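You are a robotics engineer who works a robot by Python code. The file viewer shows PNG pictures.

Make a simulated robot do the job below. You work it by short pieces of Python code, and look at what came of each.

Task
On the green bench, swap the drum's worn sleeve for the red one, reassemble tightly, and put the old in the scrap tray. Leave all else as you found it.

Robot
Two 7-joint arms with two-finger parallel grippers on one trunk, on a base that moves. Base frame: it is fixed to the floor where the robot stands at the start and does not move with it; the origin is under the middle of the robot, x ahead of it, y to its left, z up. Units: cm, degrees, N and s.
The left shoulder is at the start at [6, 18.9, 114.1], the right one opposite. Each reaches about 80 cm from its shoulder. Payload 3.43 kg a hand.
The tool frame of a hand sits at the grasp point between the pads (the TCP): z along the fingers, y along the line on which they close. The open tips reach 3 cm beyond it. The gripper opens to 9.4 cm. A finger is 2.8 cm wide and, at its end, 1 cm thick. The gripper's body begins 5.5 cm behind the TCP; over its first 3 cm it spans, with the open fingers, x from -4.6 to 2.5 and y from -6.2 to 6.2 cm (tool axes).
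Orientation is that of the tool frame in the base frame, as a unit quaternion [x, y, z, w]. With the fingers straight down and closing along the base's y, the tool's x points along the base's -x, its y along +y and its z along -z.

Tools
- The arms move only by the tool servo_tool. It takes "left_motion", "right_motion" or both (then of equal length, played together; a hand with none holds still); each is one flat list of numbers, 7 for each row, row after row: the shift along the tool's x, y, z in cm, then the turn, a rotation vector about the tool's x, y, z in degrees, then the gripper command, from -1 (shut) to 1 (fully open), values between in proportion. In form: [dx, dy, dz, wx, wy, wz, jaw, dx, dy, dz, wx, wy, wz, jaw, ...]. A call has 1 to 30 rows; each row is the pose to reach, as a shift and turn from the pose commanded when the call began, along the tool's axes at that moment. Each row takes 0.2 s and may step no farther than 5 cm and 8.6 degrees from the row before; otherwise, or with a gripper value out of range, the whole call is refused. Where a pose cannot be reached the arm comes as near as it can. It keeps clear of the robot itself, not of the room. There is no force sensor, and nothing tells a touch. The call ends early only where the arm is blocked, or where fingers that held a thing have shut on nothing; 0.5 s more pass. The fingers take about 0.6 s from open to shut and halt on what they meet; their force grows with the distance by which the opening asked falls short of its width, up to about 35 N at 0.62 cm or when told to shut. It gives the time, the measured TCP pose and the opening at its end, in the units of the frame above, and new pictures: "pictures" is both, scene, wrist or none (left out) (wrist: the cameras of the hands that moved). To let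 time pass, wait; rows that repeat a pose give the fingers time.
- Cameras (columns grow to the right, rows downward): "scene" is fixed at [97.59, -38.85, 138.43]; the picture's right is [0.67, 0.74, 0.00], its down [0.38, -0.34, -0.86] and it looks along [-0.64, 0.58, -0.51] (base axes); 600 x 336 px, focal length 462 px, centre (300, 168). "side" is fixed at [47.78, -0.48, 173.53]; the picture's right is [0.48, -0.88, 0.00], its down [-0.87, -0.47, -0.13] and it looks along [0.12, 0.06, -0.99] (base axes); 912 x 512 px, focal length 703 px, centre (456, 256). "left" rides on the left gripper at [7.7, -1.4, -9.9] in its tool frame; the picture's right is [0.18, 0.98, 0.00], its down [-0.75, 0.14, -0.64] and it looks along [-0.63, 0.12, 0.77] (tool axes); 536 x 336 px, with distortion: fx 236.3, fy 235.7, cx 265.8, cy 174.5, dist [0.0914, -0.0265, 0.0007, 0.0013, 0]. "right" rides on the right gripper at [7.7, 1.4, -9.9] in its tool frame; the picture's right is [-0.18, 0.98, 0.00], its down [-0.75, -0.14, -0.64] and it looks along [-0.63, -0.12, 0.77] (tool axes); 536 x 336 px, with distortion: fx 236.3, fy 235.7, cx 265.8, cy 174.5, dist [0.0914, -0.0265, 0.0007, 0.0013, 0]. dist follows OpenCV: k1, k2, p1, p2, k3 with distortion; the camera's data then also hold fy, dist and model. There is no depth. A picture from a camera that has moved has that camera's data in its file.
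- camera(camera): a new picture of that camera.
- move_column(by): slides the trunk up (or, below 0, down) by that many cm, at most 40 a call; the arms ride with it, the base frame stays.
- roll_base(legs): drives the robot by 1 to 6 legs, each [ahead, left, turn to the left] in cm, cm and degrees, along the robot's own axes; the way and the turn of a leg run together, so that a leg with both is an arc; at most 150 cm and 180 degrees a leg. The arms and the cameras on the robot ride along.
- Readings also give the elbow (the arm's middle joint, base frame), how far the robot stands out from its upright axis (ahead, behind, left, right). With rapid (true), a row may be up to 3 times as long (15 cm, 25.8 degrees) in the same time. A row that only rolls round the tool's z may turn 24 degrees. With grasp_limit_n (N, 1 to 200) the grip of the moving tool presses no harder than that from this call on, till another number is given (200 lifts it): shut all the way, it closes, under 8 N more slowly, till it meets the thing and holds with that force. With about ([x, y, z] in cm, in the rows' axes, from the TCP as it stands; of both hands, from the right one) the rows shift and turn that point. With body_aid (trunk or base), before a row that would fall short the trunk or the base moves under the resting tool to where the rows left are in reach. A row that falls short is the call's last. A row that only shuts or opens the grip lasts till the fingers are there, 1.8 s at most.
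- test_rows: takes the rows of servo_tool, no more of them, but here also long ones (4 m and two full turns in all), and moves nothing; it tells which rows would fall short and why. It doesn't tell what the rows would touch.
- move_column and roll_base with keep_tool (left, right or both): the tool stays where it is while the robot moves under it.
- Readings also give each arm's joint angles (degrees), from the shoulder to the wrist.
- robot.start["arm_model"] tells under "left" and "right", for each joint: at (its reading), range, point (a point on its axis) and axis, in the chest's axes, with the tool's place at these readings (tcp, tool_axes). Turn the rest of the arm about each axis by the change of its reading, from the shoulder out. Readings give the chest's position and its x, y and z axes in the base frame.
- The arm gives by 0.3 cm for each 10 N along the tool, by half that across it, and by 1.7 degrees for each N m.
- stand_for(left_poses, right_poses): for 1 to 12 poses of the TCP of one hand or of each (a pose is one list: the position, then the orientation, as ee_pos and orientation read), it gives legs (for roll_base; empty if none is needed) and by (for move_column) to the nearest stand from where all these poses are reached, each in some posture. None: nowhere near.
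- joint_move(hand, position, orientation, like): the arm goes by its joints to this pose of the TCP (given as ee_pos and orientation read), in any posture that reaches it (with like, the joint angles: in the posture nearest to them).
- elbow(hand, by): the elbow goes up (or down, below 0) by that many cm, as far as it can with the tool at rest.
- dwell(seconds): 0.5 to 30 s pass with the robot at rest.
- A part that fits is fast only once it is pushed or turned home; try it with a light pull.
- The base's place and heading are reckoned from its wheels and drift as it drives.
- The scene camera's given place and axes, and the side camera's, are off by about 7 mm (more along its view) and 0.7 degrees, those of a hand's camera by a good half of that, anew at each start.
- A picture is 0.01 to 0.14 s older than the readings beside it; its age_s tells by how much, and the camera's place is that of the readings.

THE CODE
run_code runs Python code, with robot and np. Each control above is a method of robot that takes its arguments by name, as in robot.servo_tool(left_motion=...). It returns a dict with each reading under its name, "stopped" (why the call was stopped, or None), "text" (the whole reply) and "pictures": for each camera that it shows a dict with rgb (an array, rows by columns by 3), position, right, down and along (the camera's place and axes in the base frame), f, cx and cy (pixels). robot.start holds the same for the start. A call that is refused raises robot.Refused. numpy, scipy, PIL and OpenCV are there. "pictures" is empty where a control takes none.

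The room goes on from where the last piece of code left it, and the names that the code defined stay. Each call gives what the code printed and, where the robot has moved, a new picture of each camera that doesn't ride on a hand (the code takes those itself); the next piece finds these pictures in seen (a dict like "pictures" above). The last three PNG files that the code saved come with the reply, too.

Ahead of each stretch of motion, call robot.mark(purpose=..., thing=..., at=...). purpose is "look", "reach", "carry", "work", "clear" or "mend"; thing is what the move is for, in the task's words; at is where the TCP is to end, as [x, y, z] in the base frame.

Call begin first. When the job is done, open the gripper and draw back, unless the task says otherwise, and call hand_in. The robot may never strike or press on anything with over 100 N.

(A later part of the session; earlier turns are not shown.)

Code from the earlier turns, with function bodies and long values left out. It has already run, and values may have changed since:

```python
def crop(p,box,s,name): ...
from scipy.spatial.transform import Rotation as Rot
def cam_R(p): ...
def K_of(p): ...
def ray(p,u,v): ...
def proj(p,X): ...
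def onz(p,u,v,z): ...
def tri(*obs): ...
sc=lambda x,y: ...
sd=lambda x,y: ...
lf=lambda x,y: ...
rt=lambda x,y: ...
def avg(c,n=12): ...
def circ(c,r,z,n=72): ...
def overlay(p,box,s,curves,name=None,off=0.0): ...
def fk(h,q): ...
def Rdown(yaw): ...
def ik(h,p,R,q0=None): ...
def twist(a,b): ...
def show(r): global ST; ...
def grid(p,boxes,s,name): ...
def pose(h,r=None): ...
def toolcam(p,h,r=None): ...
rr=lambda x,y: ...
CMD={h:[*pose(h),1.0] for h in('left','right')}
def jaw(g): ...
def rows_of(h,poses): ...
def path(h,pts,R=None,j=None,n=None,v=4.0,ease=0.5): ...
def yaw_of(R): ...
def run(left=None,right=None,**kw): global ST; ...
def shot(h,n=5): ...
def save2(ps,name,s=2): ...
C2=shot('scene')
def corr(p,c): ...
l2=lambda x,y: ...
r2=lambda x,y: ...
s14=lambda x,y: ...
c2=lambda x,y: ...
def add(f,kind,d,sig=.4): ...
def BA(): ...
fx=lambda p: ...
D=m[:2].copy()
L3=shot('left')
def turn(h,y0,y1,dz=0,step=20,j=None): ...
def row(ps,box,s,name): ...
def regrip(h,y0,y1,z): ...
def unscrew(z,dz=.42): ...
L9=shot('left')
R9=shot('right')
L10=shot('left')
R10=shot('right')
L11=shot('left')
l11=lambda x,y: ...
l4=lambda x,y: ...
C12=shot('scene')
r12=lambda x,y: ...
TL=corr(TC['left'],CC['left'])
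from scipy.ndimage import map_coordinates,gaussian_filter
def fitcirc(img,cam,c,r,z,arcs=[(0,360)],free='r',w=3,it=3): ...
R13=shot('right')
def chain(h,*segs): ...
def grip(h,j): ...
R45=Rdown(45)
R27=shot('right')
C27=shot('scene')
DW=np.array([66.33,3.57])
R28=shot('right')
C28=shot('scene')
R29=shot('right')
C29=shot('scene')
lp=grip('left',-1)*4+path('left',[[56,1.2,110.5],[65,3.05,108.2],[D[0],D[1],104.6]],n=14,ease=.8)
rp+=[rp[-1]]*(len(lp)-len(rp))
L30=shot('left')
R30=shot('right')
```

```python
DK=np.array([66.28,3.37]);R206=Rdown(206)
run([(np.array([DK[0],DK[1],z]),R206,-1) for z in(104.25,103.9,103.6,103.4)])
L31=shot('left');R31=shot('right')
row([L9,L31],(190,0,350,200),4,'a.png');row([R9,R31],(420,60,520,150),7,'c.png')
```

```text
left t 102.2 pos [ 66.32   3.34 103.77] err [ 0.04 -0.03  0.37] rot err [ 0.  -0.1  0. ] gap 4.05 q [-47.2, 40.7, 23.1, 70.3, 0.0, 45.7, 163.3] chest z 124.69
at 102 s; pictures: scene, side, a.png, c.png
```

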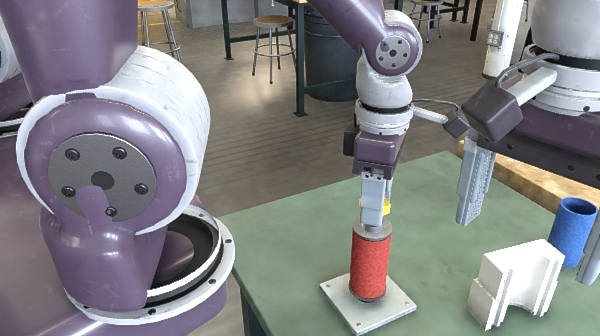

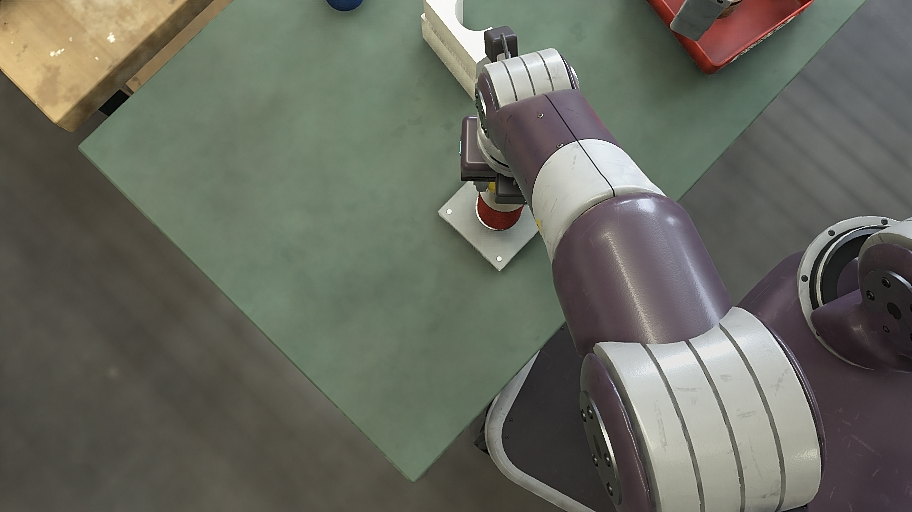

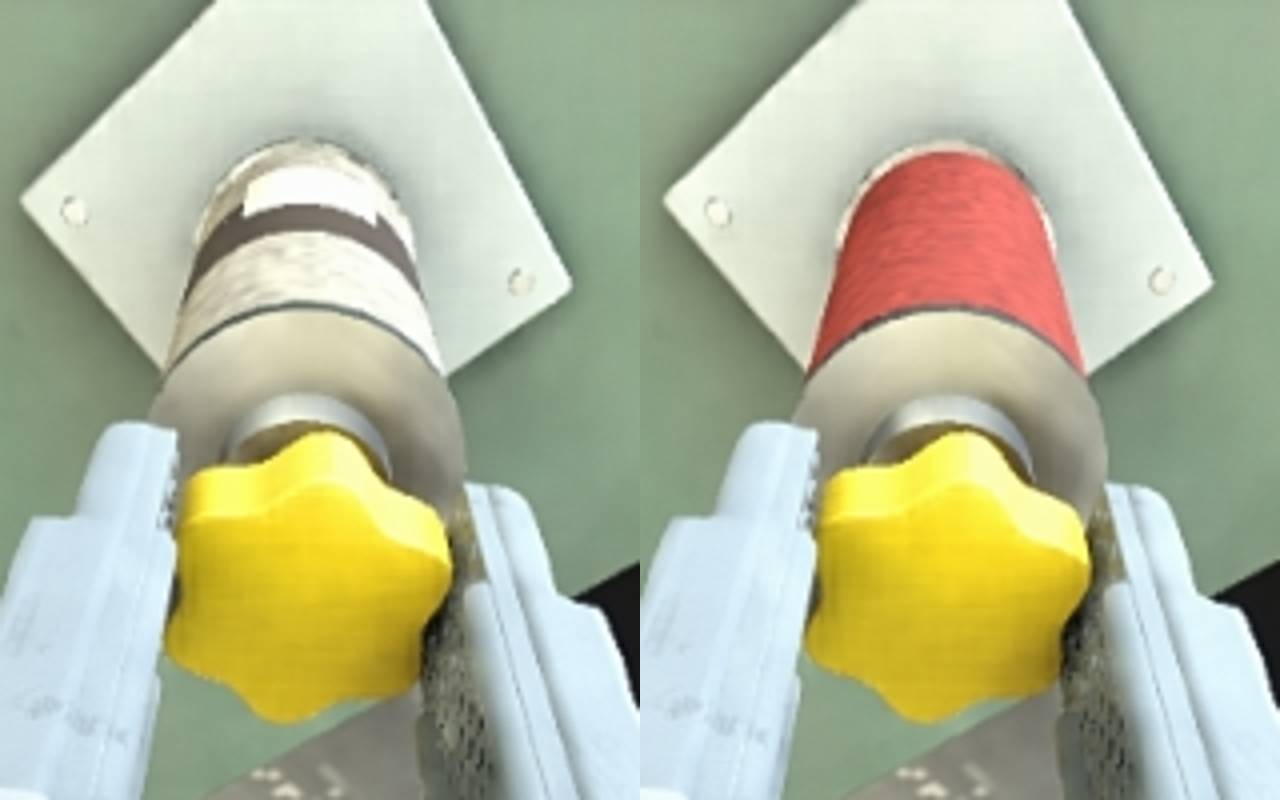

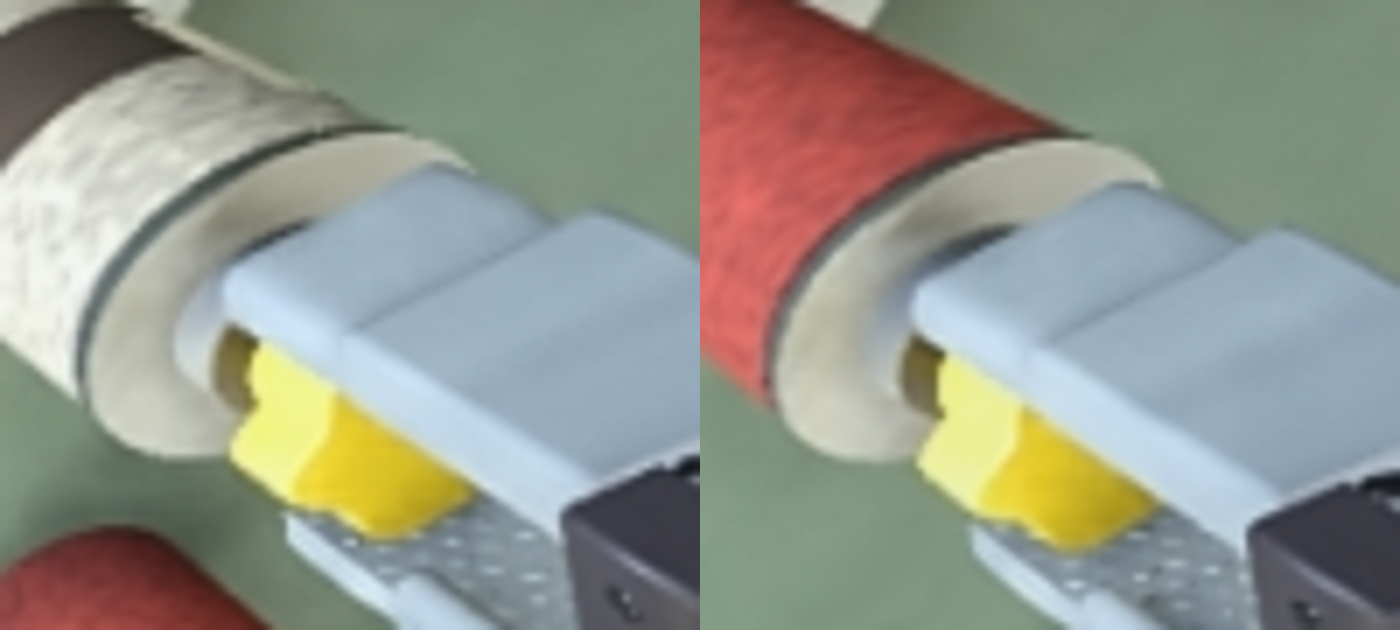

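```python
robot.mark(purpose='work',thing="drum's knob",at=[66.22,3.34,103.2])
DK2=np.array([66.22,3.34])
run([(np.r_[DK+(DK2-DK)*i/14,103.4-.08*i/14],Rdown(206-300*i/14),-1) for i in range(1,15)])
L32=shot('left');R32=shot('right')
run([(np.r_[DK2,z],Rdown(-94),-1) for z in(103.65,103.95)])
L33=shot('left');R33=shot('right')
row([L32,L33],(190,0,350,200),4,'a.png');row([R32,R33],(420,60,520,150),7,'c.png')
```

```text
left t 105.4 pos [ 66.13   3.42 103.51] err [-0.09  0.08  0.19] rot err [0.2 0.2 0. ] gap 4.05 q [-47.3, 40.7, 23.4, 70.3, -0.4, 45.5, -136.0] chest z 124.78
left t 105.9 pos [ 66.13   3.42 103.51] err [-0.09  0.08 -0.44] rot err [0.2 0.2 0. ] gap 4.05 q [-47.3, 40.3, 23.5, 70.7, -0.4, 45.3, -136.0] chest z 124.64
at 106 s; pictures: scene, side, a.png, c.png
```

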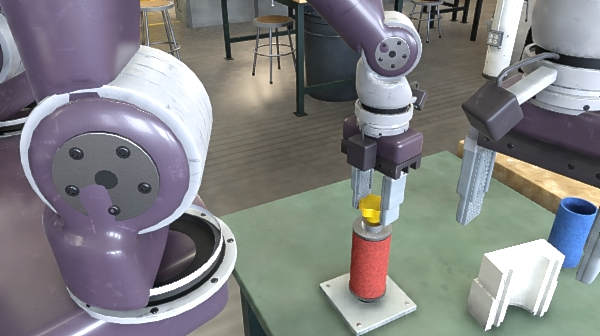

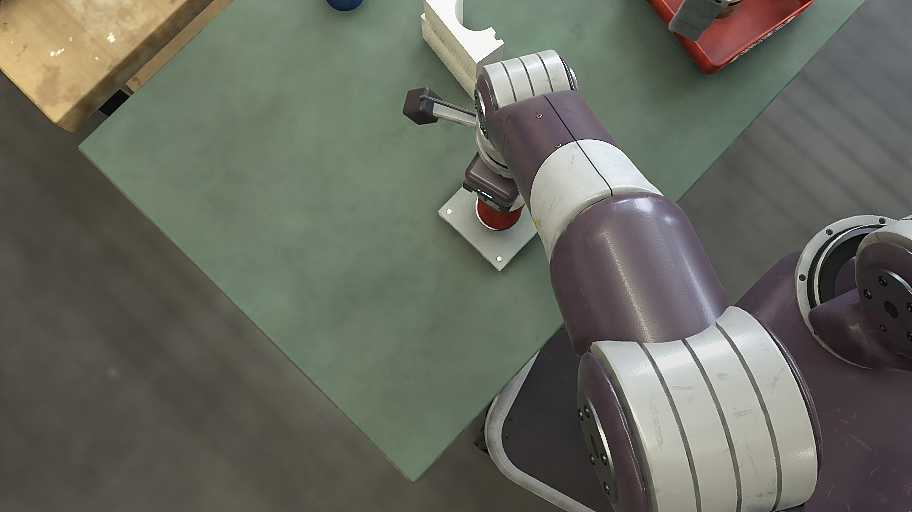

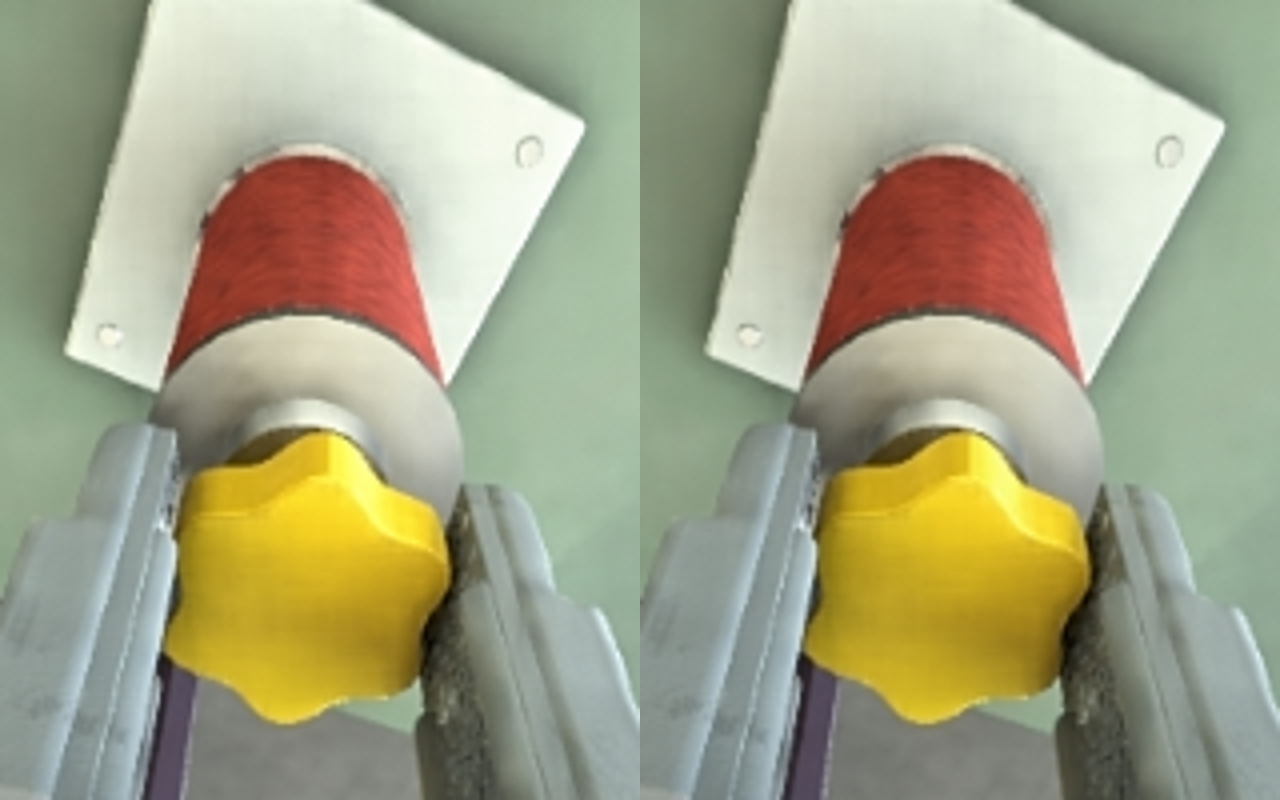

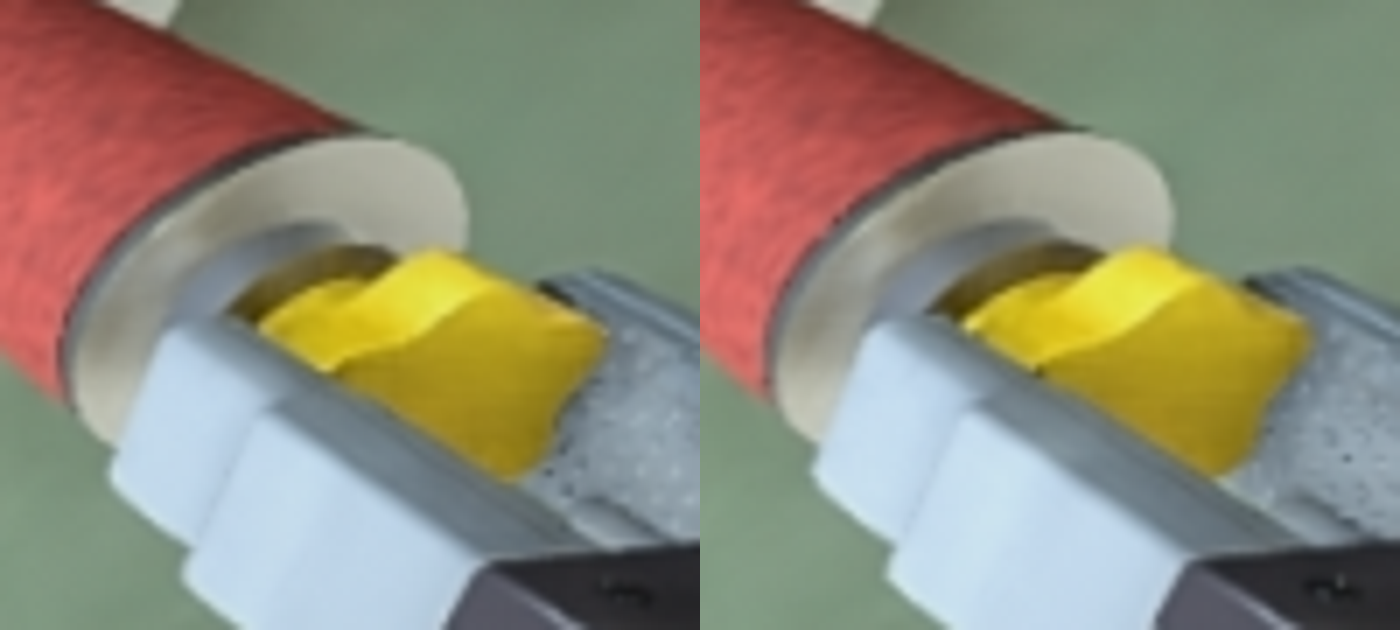

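```python
def wind(z,y0=-94,y1=206):
    n=int(np.ceil(abs(y1-y0)/23.5));p=np.r_[DK2,z]
    return [(p,Rdown(y0),jaw(6))]+[(p,Rdown(y0+(y1-y0)*i/n),jaw(6)) for i in range(1,n+1)]+[(p,Rdown(y1),-1)]
def screw(z,y0,y1,step=23.5):
    n=int(np.ceil(abs(y1-y0)/step));return [(np.r_[DK2,z-.11*abs(y1-y0)/300*i/n],Rdown(y0+(y1-y0)*i/n),-1) for i in range(1,n+1)]
run(wind(103.55)+screw(103.55,206,-94))
L34=shot('left');R34=shot('right')
if ST['left_finger_gap']<4.1:
    run(wind(103.44)+screw(103.44,206,-94))
L35=shot('left');R35=shot('right')
row([L34,L35],(190,0,350,200),4,'a.png');row([R34,R35],(420,60,520,150),7,'c.png')
```

```text
left t 112.6 pos [ 66.19   3.29 103.48] err [-0.03 -0.05  0.04] rot err [-0.2 -0.2 -0.3] gap 4.05 q [-47.0, 40.6, 23.9, 70.1, 0.4, 45.4, -137.2] chest z 124.85
left t 119.5 pos [ 66.13   3.19 103.35] err [-0.09 -0.15  0.02] rot err [-0.  -0.2  0. ] gap 4.05 q [-47.1, 40.5, 24.3, 70.0, 0.1, 45.1, -136.8] chest z 124.84
at 119 s; pictures: scene, side, a.png, c.png
```

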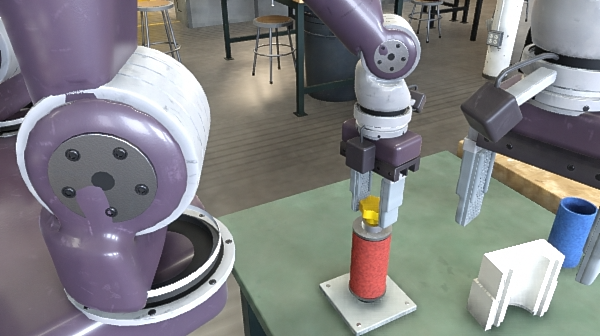

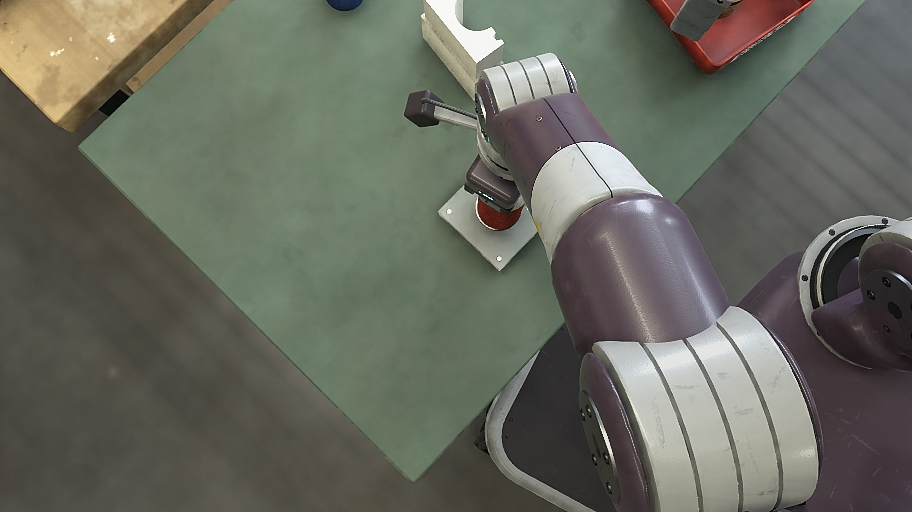

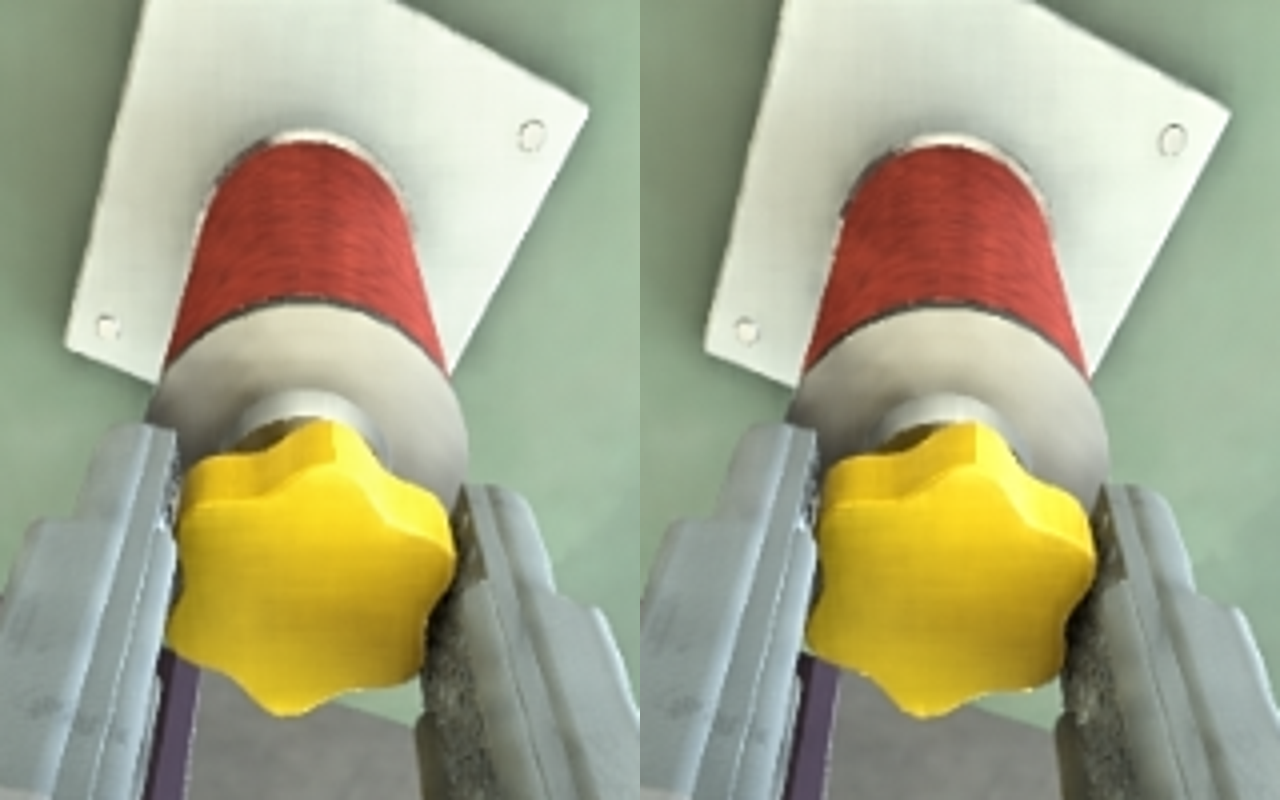

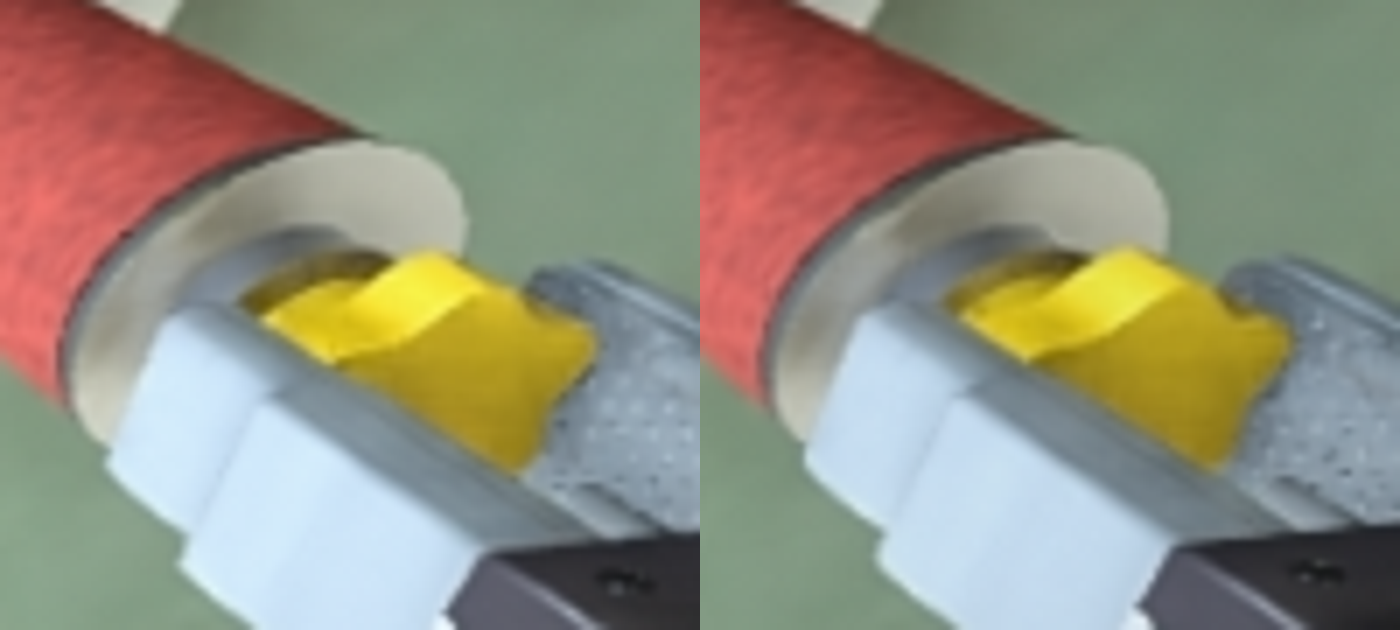

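```python
def lag(): return np.degrees(Rot.from_matrix(pose('left')[1]@CMD['left'][1].T).as_rotvec())[2]
run(wind(103.25)+screw(103.25,206,-52))
if ST['left_finger_gap']<4.08 and lag()<.7:
    run(screw(CMD['left'][0][2],-52,-94,14))
L36=shot('left');R36=shot('right');C36=shot('scene')
row([L35,L36],(190,0,350,200),4,'a.png');row([R35,R36],(420,60,520,150),7,'c.png');row([C2,C36],(345,185,405,255),11,'b.png')
```

```text
left t 125.9 pos [ 66.24   3.21 103.17] err [ 0.02 -0.13  0.01] rot err [ 0.  -0.3  0.2] gap 4.05 q [-47.1, 40.6, 24.4, 70.1, 0.2, 44.6, -94.5] chest z 124.7
left t 126.9 pos [ 66.22   3.2  103.16] err [ 0.   -0.14  0.02] rot err [-0.1 -0.2  0.2] gap 4.05 q [-47.1, 40.8, 24.3, 69.9, 0.3, 44.9, -136.6] chest z 124.7
at 127 s; pictures: scene, side, a.png, c.png, b.png
```

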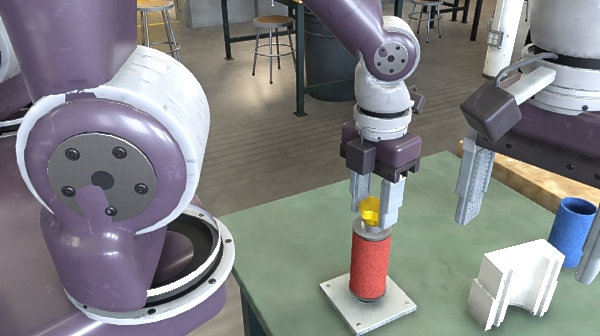

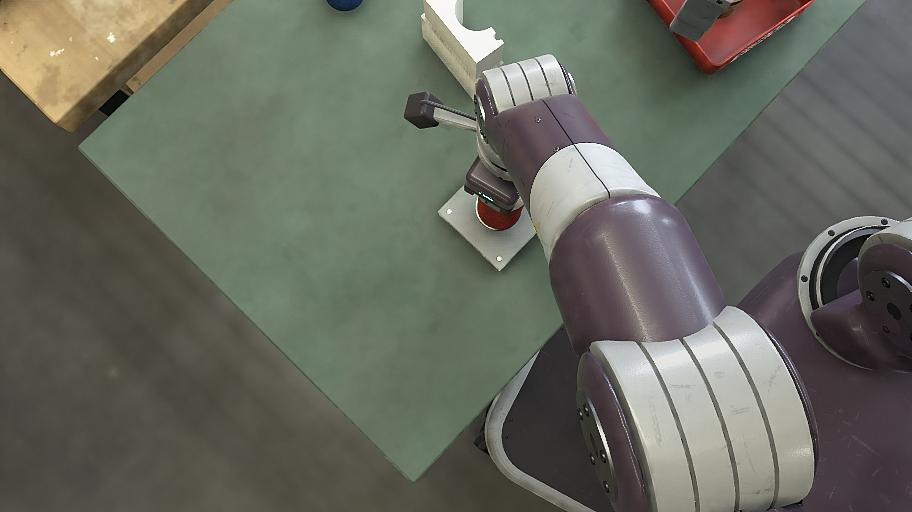

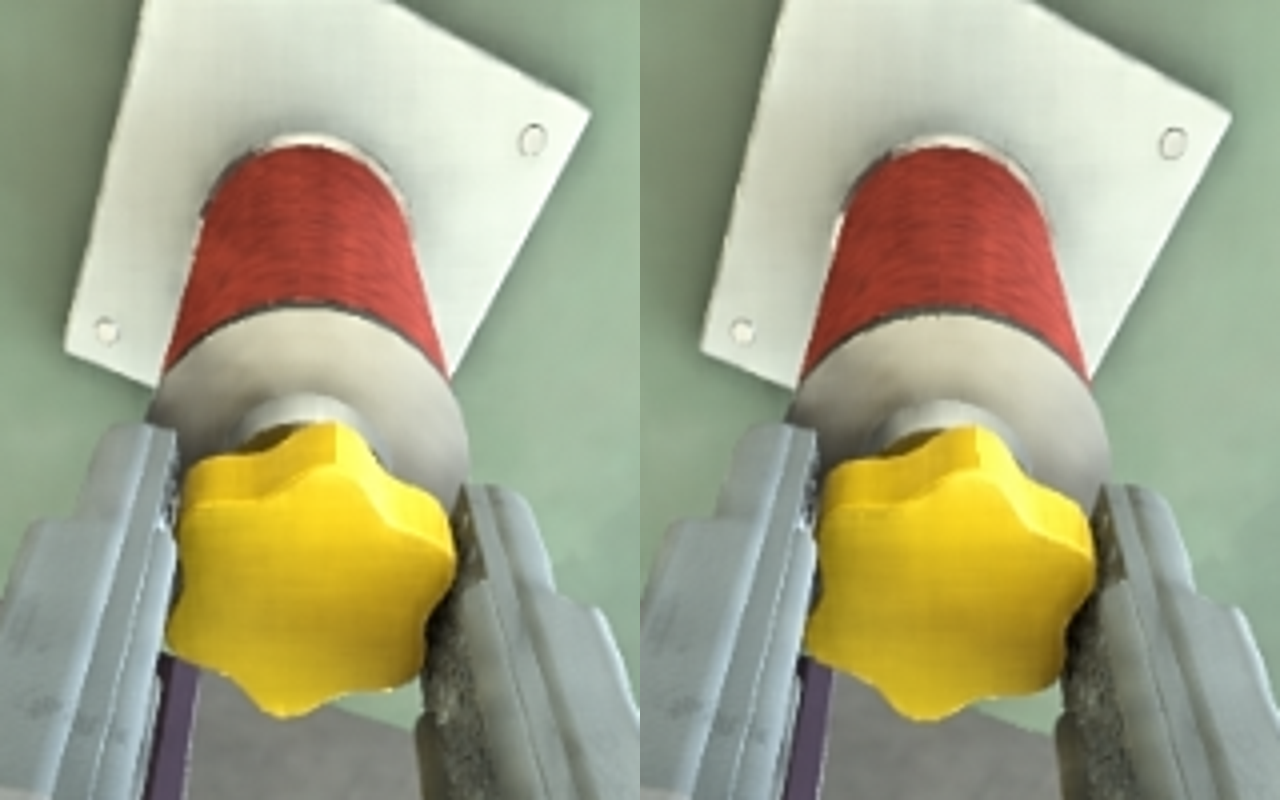

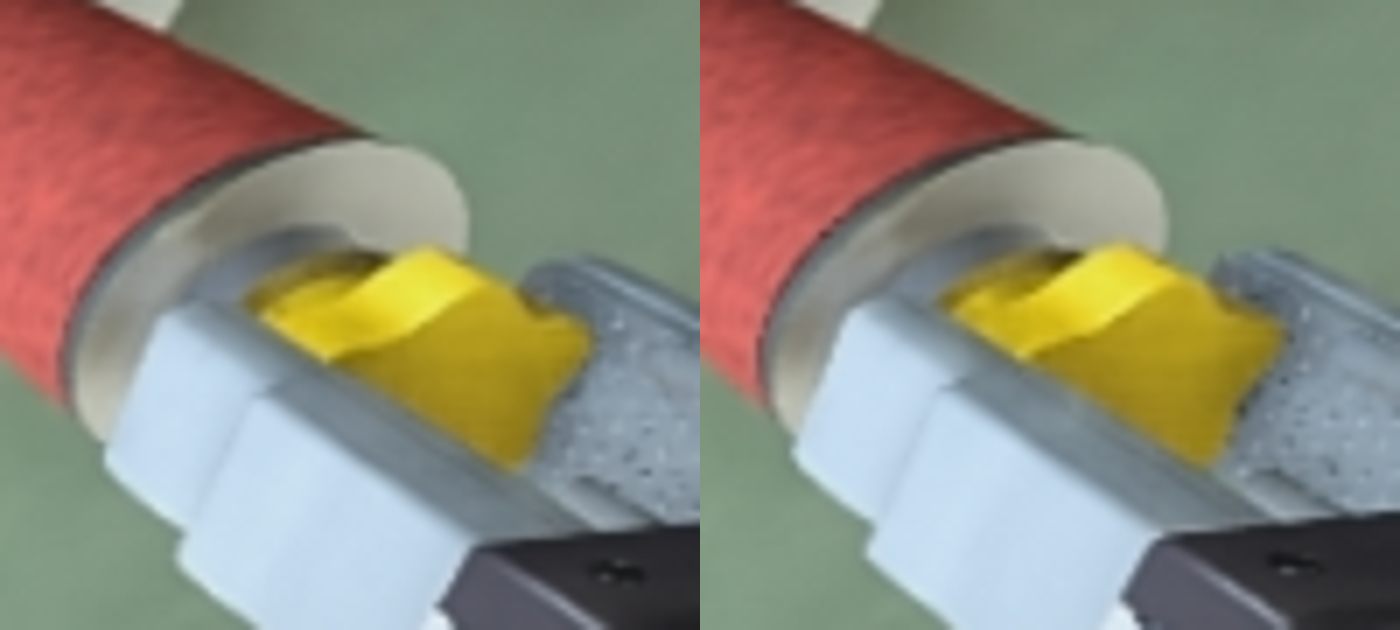

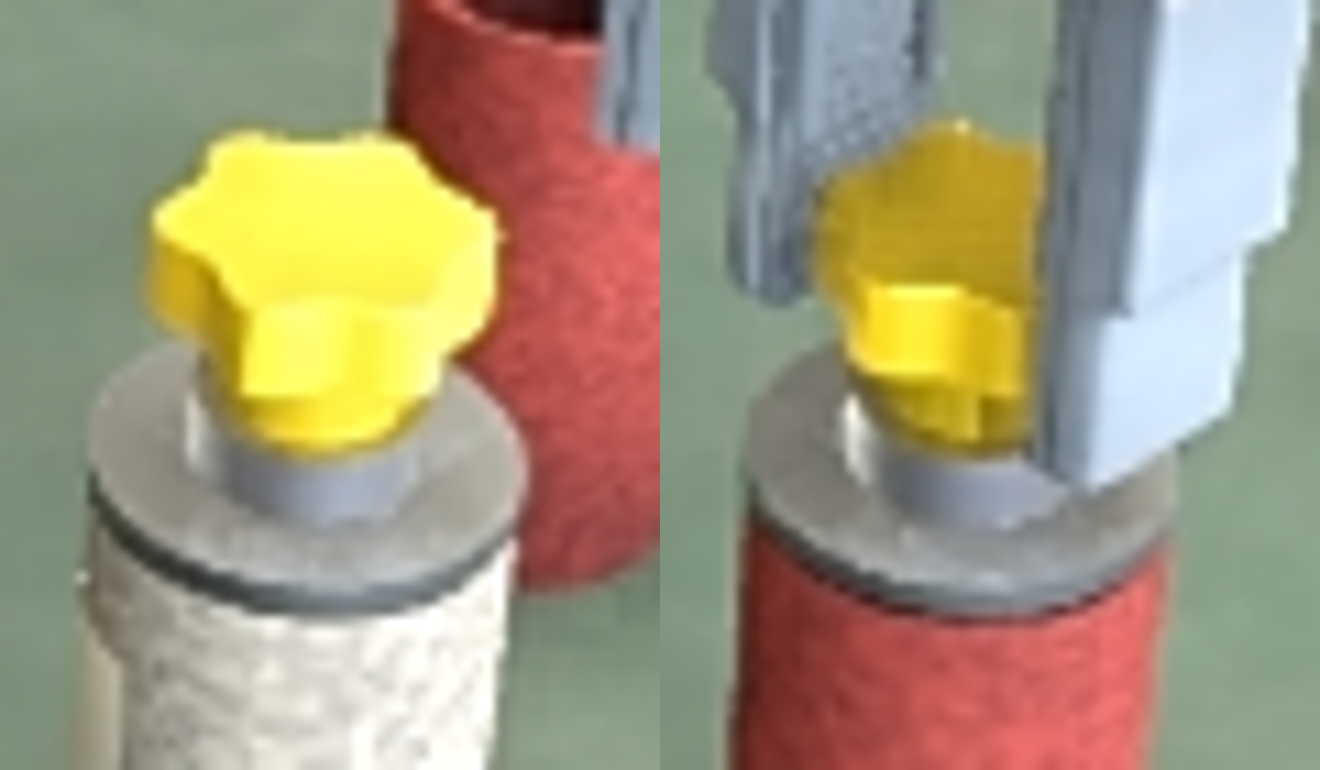

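```python
y=182;run(wind(103.15)+screw(103.15,206,y,12))
while y>-86 and ST['left_finger_gap']<4.08 and lag()<.8:
    run(screw(CMD['left'][0][2],y,y-23,12));y-=23
print(y)
L37=shot('left');R37=shot('right');C37=shot('scene')
row([L36,L37],(190,0,350,200),4,'a.png');row([R36,R37],(420,60,520,150),7,'c.png');row([C2,C37],(345,185,405,255),11,'b.png')
```

```text
left t 131.6 pos [ 66.22   3.24 103.21] err [ 0.   -0.1   0.07] rot err [-0.1  0.3  0.1] gap 4.05 q [-47.1, 41.0, 24.0, 69.6, -0.1, 45.4, 139.6] chest z 124.7
left t 132.3 pos [ 66.22   3.24 103.21] err [ 0.   -0.1   0.08] rot err [-0.1  0.2  0.4] gap 4.05 q [-47.2, 41.0, 24.1, 69.7, -0.2, 45.3, 117.0] chest z 124.7
left t 133.0 pos [ 66.22   3.24 103.2 ] err [ 0.   -0.1   0.08] rot err [-0.   0.3  0.1] gap 4.05 q [-47.2, 41.0, 24.1, 69.8, -0.3, 45.2, 93.9] chest z 124.7
left t 133.8 pos [ 66.22   3.24 103.19] err [ 0.   -0.1   0.07] rot err [0.2 0.1 0.4] gap 4.05 q [-47.2, 40.8, 24.2, 70.0, -0.3, 44.9, 71.1] chest z 124.8
left t 134.5 pos [ 66.23   3.24 103.18] err [ 0.01 -0.1   0.07] rot err [0.2 0.1 0.2] gap 4.05 q [-47.2, 40.9, 24.2, 69.9, -0.2, 44.9, 47.8] chest z 124.8
left t 135.3 pos [ 66.23   3.24 103.17] err [ 0.01 -0.1   0.07] rot err [ 0.2 -0.   0.4] gap 4.05 q [-47.2, 40.8, 24.2, 70.0, -0.1, 44.8, 24.9] chest z 124.8
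left t 136.1 pos [ 66.23   3.24 103.16] err [ 0.01 -0.1   0.07] rot err [ 0.3 -0.1  0. ] gap 4.05 q [-47.2, 40.7, 24.3, 70.1, -0.1, 44.6, 1.5] chest z 124.8
left t 136.8 pos [ 66.24   3.24 103.15] err [ 0.02 -0.1   0.07] rot err [ 0.  -0.1 -0. ] gap 4.05 q [-47.2, 40.9, 24.2, 69.9, 0.0, 44.8, -21.6] chest z 124.75
left t 137.5 pos [ 66.24   3.24 103.14] err [ 0.02 -0.1   0.07] rot err [ 0.1 -0.1  0.2] gap 4.05 q [-47.1, 40.9, 24.2, 69.9, 0.1, 44.8, -44.7] chest z 124.75
left t 138.2 pos [ 66.24   3.23 103.13] err [ 0.02 -0.11  0.06] rot err [-0.  -0.1  0. ] gap 4.05 q [-47.1, 40.8, 24.3, 70.1, 0.2, 44.7, -67.7] chest z 124.77
left t 138.9 pos [ 66.23   3.23 103.12] err [ 0.01 -0.11  0.06] rot err [0.  0.  0.7] gap 4.05 q [-47.1, 40.8, 24.3, 70.0, 0.2, 44.7, -90.1] chest z 124.77
left t 139.6 pos [ 66.32   3.45 103.07] err [0.1  0.11 0.02] rot err [0.1 0.2 1. ] gap 3.99 q [-47.1, 40.9, 24.2, 69.9, -0.3, 44.9, -112.4] chest z 124.76
-71
at 140 s; pictures: scene, side, a.png, c.png, b.png
```

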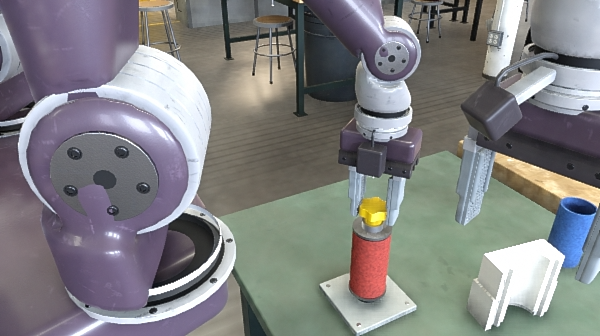

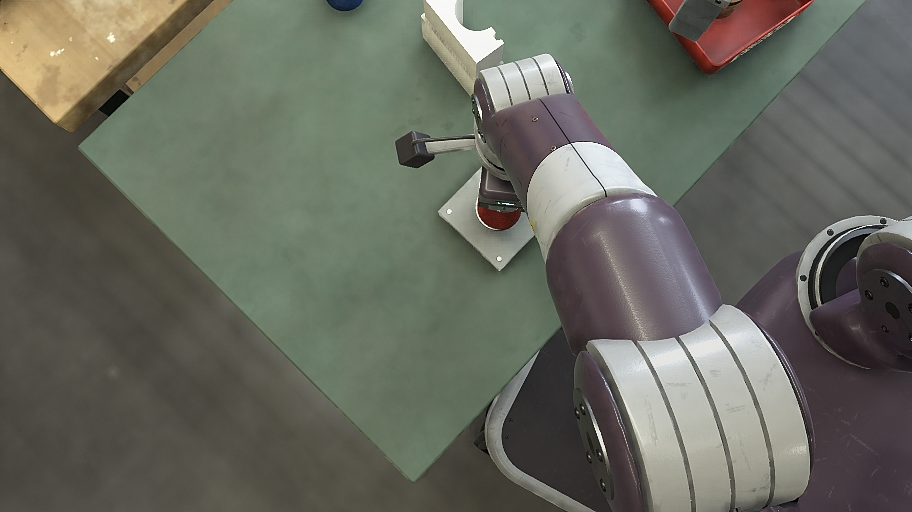

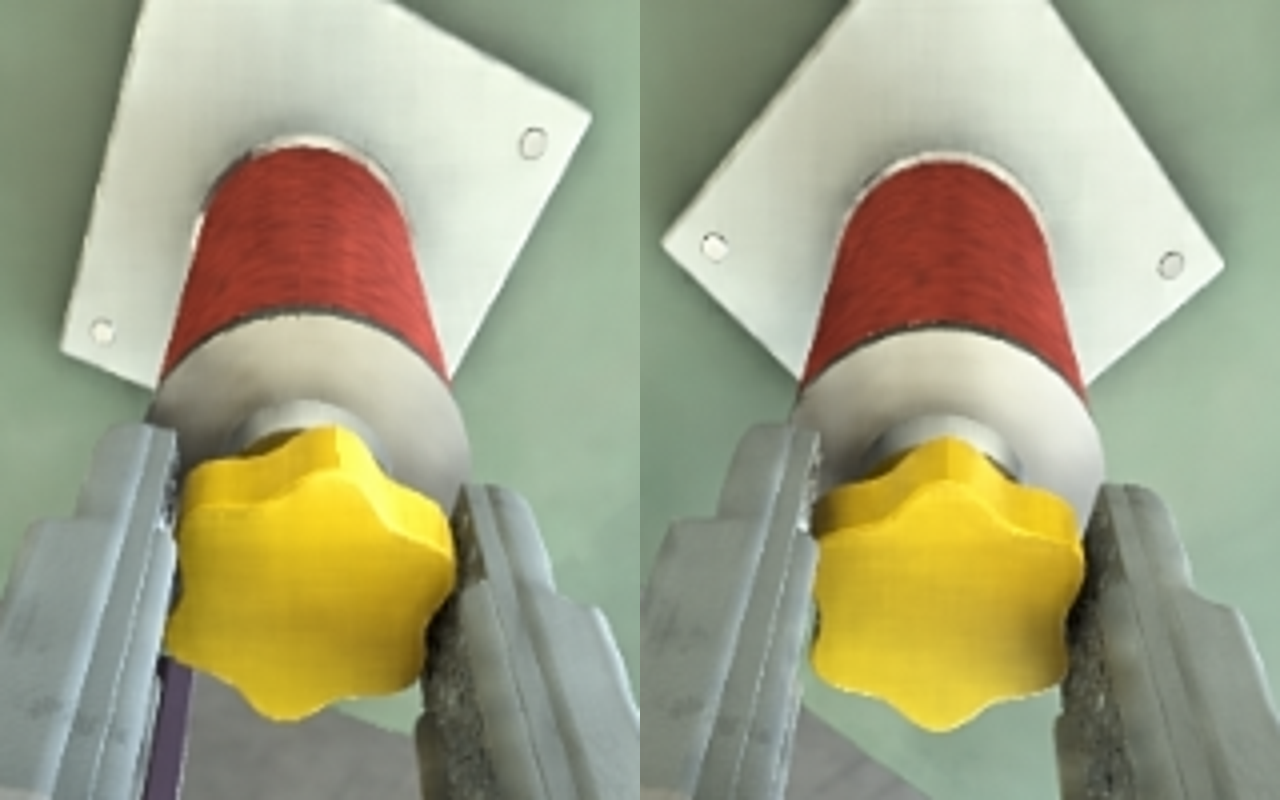

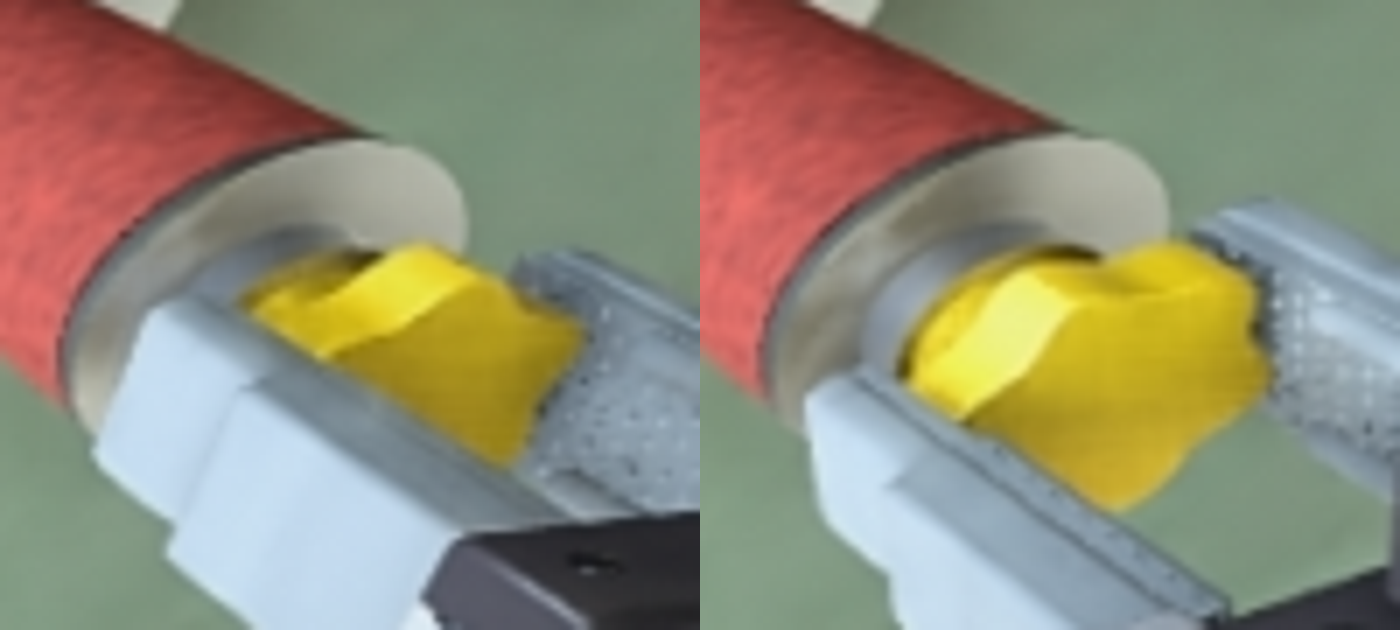

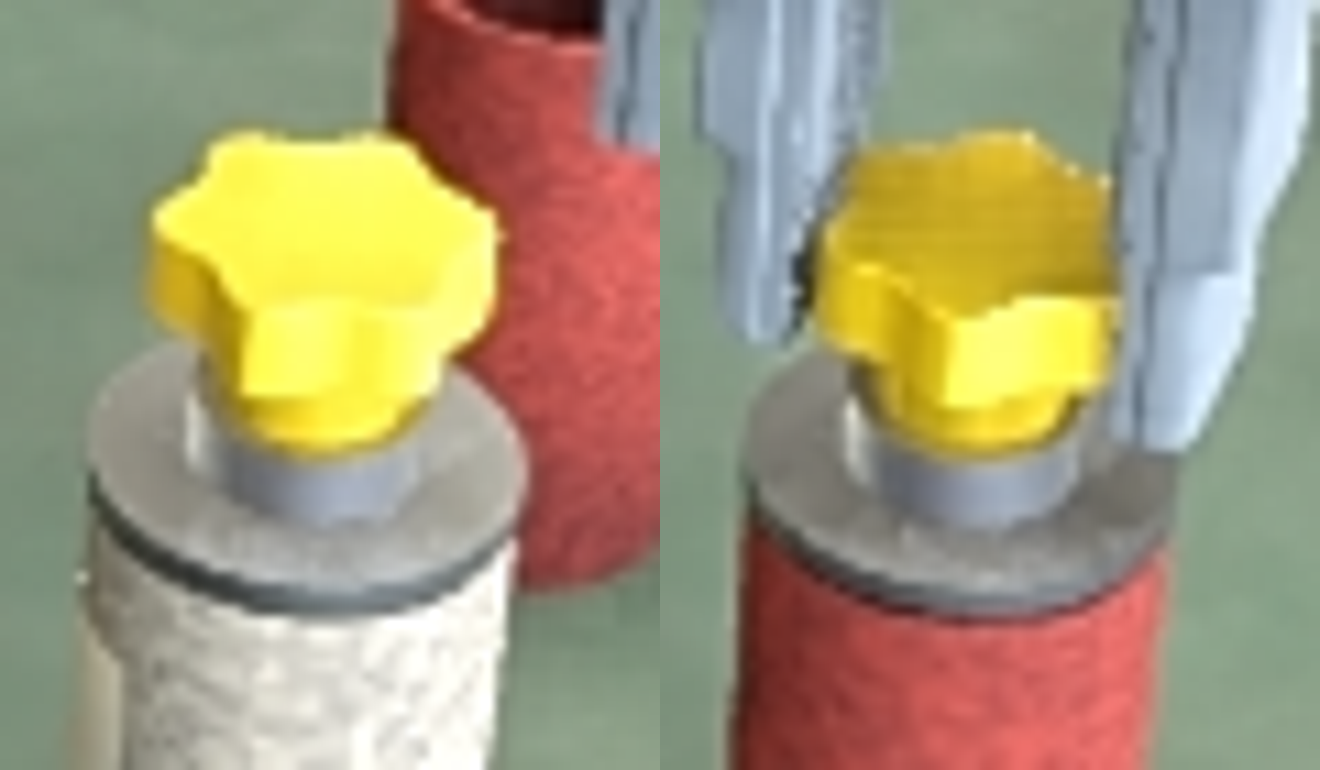

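```python
def knob_angle(p):
    q=fx(p);I=np.asarray(p['rgb'],float);Y=(I[...,0]-I[...,2])/(I.sum(-1)+1)
    t,R=p['tcp'];cam=np.degrees(np.arctan2(*(q['position'][:2]-[66.2,3.3])[::-1]))
    a=np.radians(np.arange(cam+125,cam+236,1.));rs=np.arange(1.2,2.7,.01);out=[]
    for b in a:
        uv=proj(q,np.stack([66.22+rs*np.cos(b),3.3+rs*np.sin(b),np.full(len(rs),101.83)],1))-.5
        v=map_coordinates(Y,[uv[:,1],uv[:,0]],order=1);out.append(rs[np.argmax(v<.2)])
    A=np.stack([np.ones_like(a),np.cos(a),np.sin(a),np.cos(6*a),np.sin(6*a)],1);c=np.linalg.lstsq(A,np.array(out),rcond=None)[0]
    return round(float(np.degrees(np.arctan2(c[4],c[3]))/6%60),1)
print('start',knob_angle(L3),'now',knob_angle(L37))
run(screw(CMD['left'][0][2],-71,-86,5))
L38=shot('left');R38=shot('right');C38=shot('scene');print('after',knob_angle(L38))
row([L37,L38],(190,0,350,200),4,'a.png');row([R37,R38],(420,60,520,150),7,'c.png');row([C37,C38],(345,185,405,255),11,'b.png')
```

```text
start 42.1 now 55.9
left t 140.5 pos [ 66.27   3.39 103.07] err [0.05 0.05 0.03] rot err [0.4 0.1 1.6] gap 3.98 q [-47.2, 40.9, 24.2, 69.9, -0.3, 44.7, -126.8] chest z 124.66
after 49.8
at 140 s; pictures: scene, side, a.png, c.png, b.png
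```

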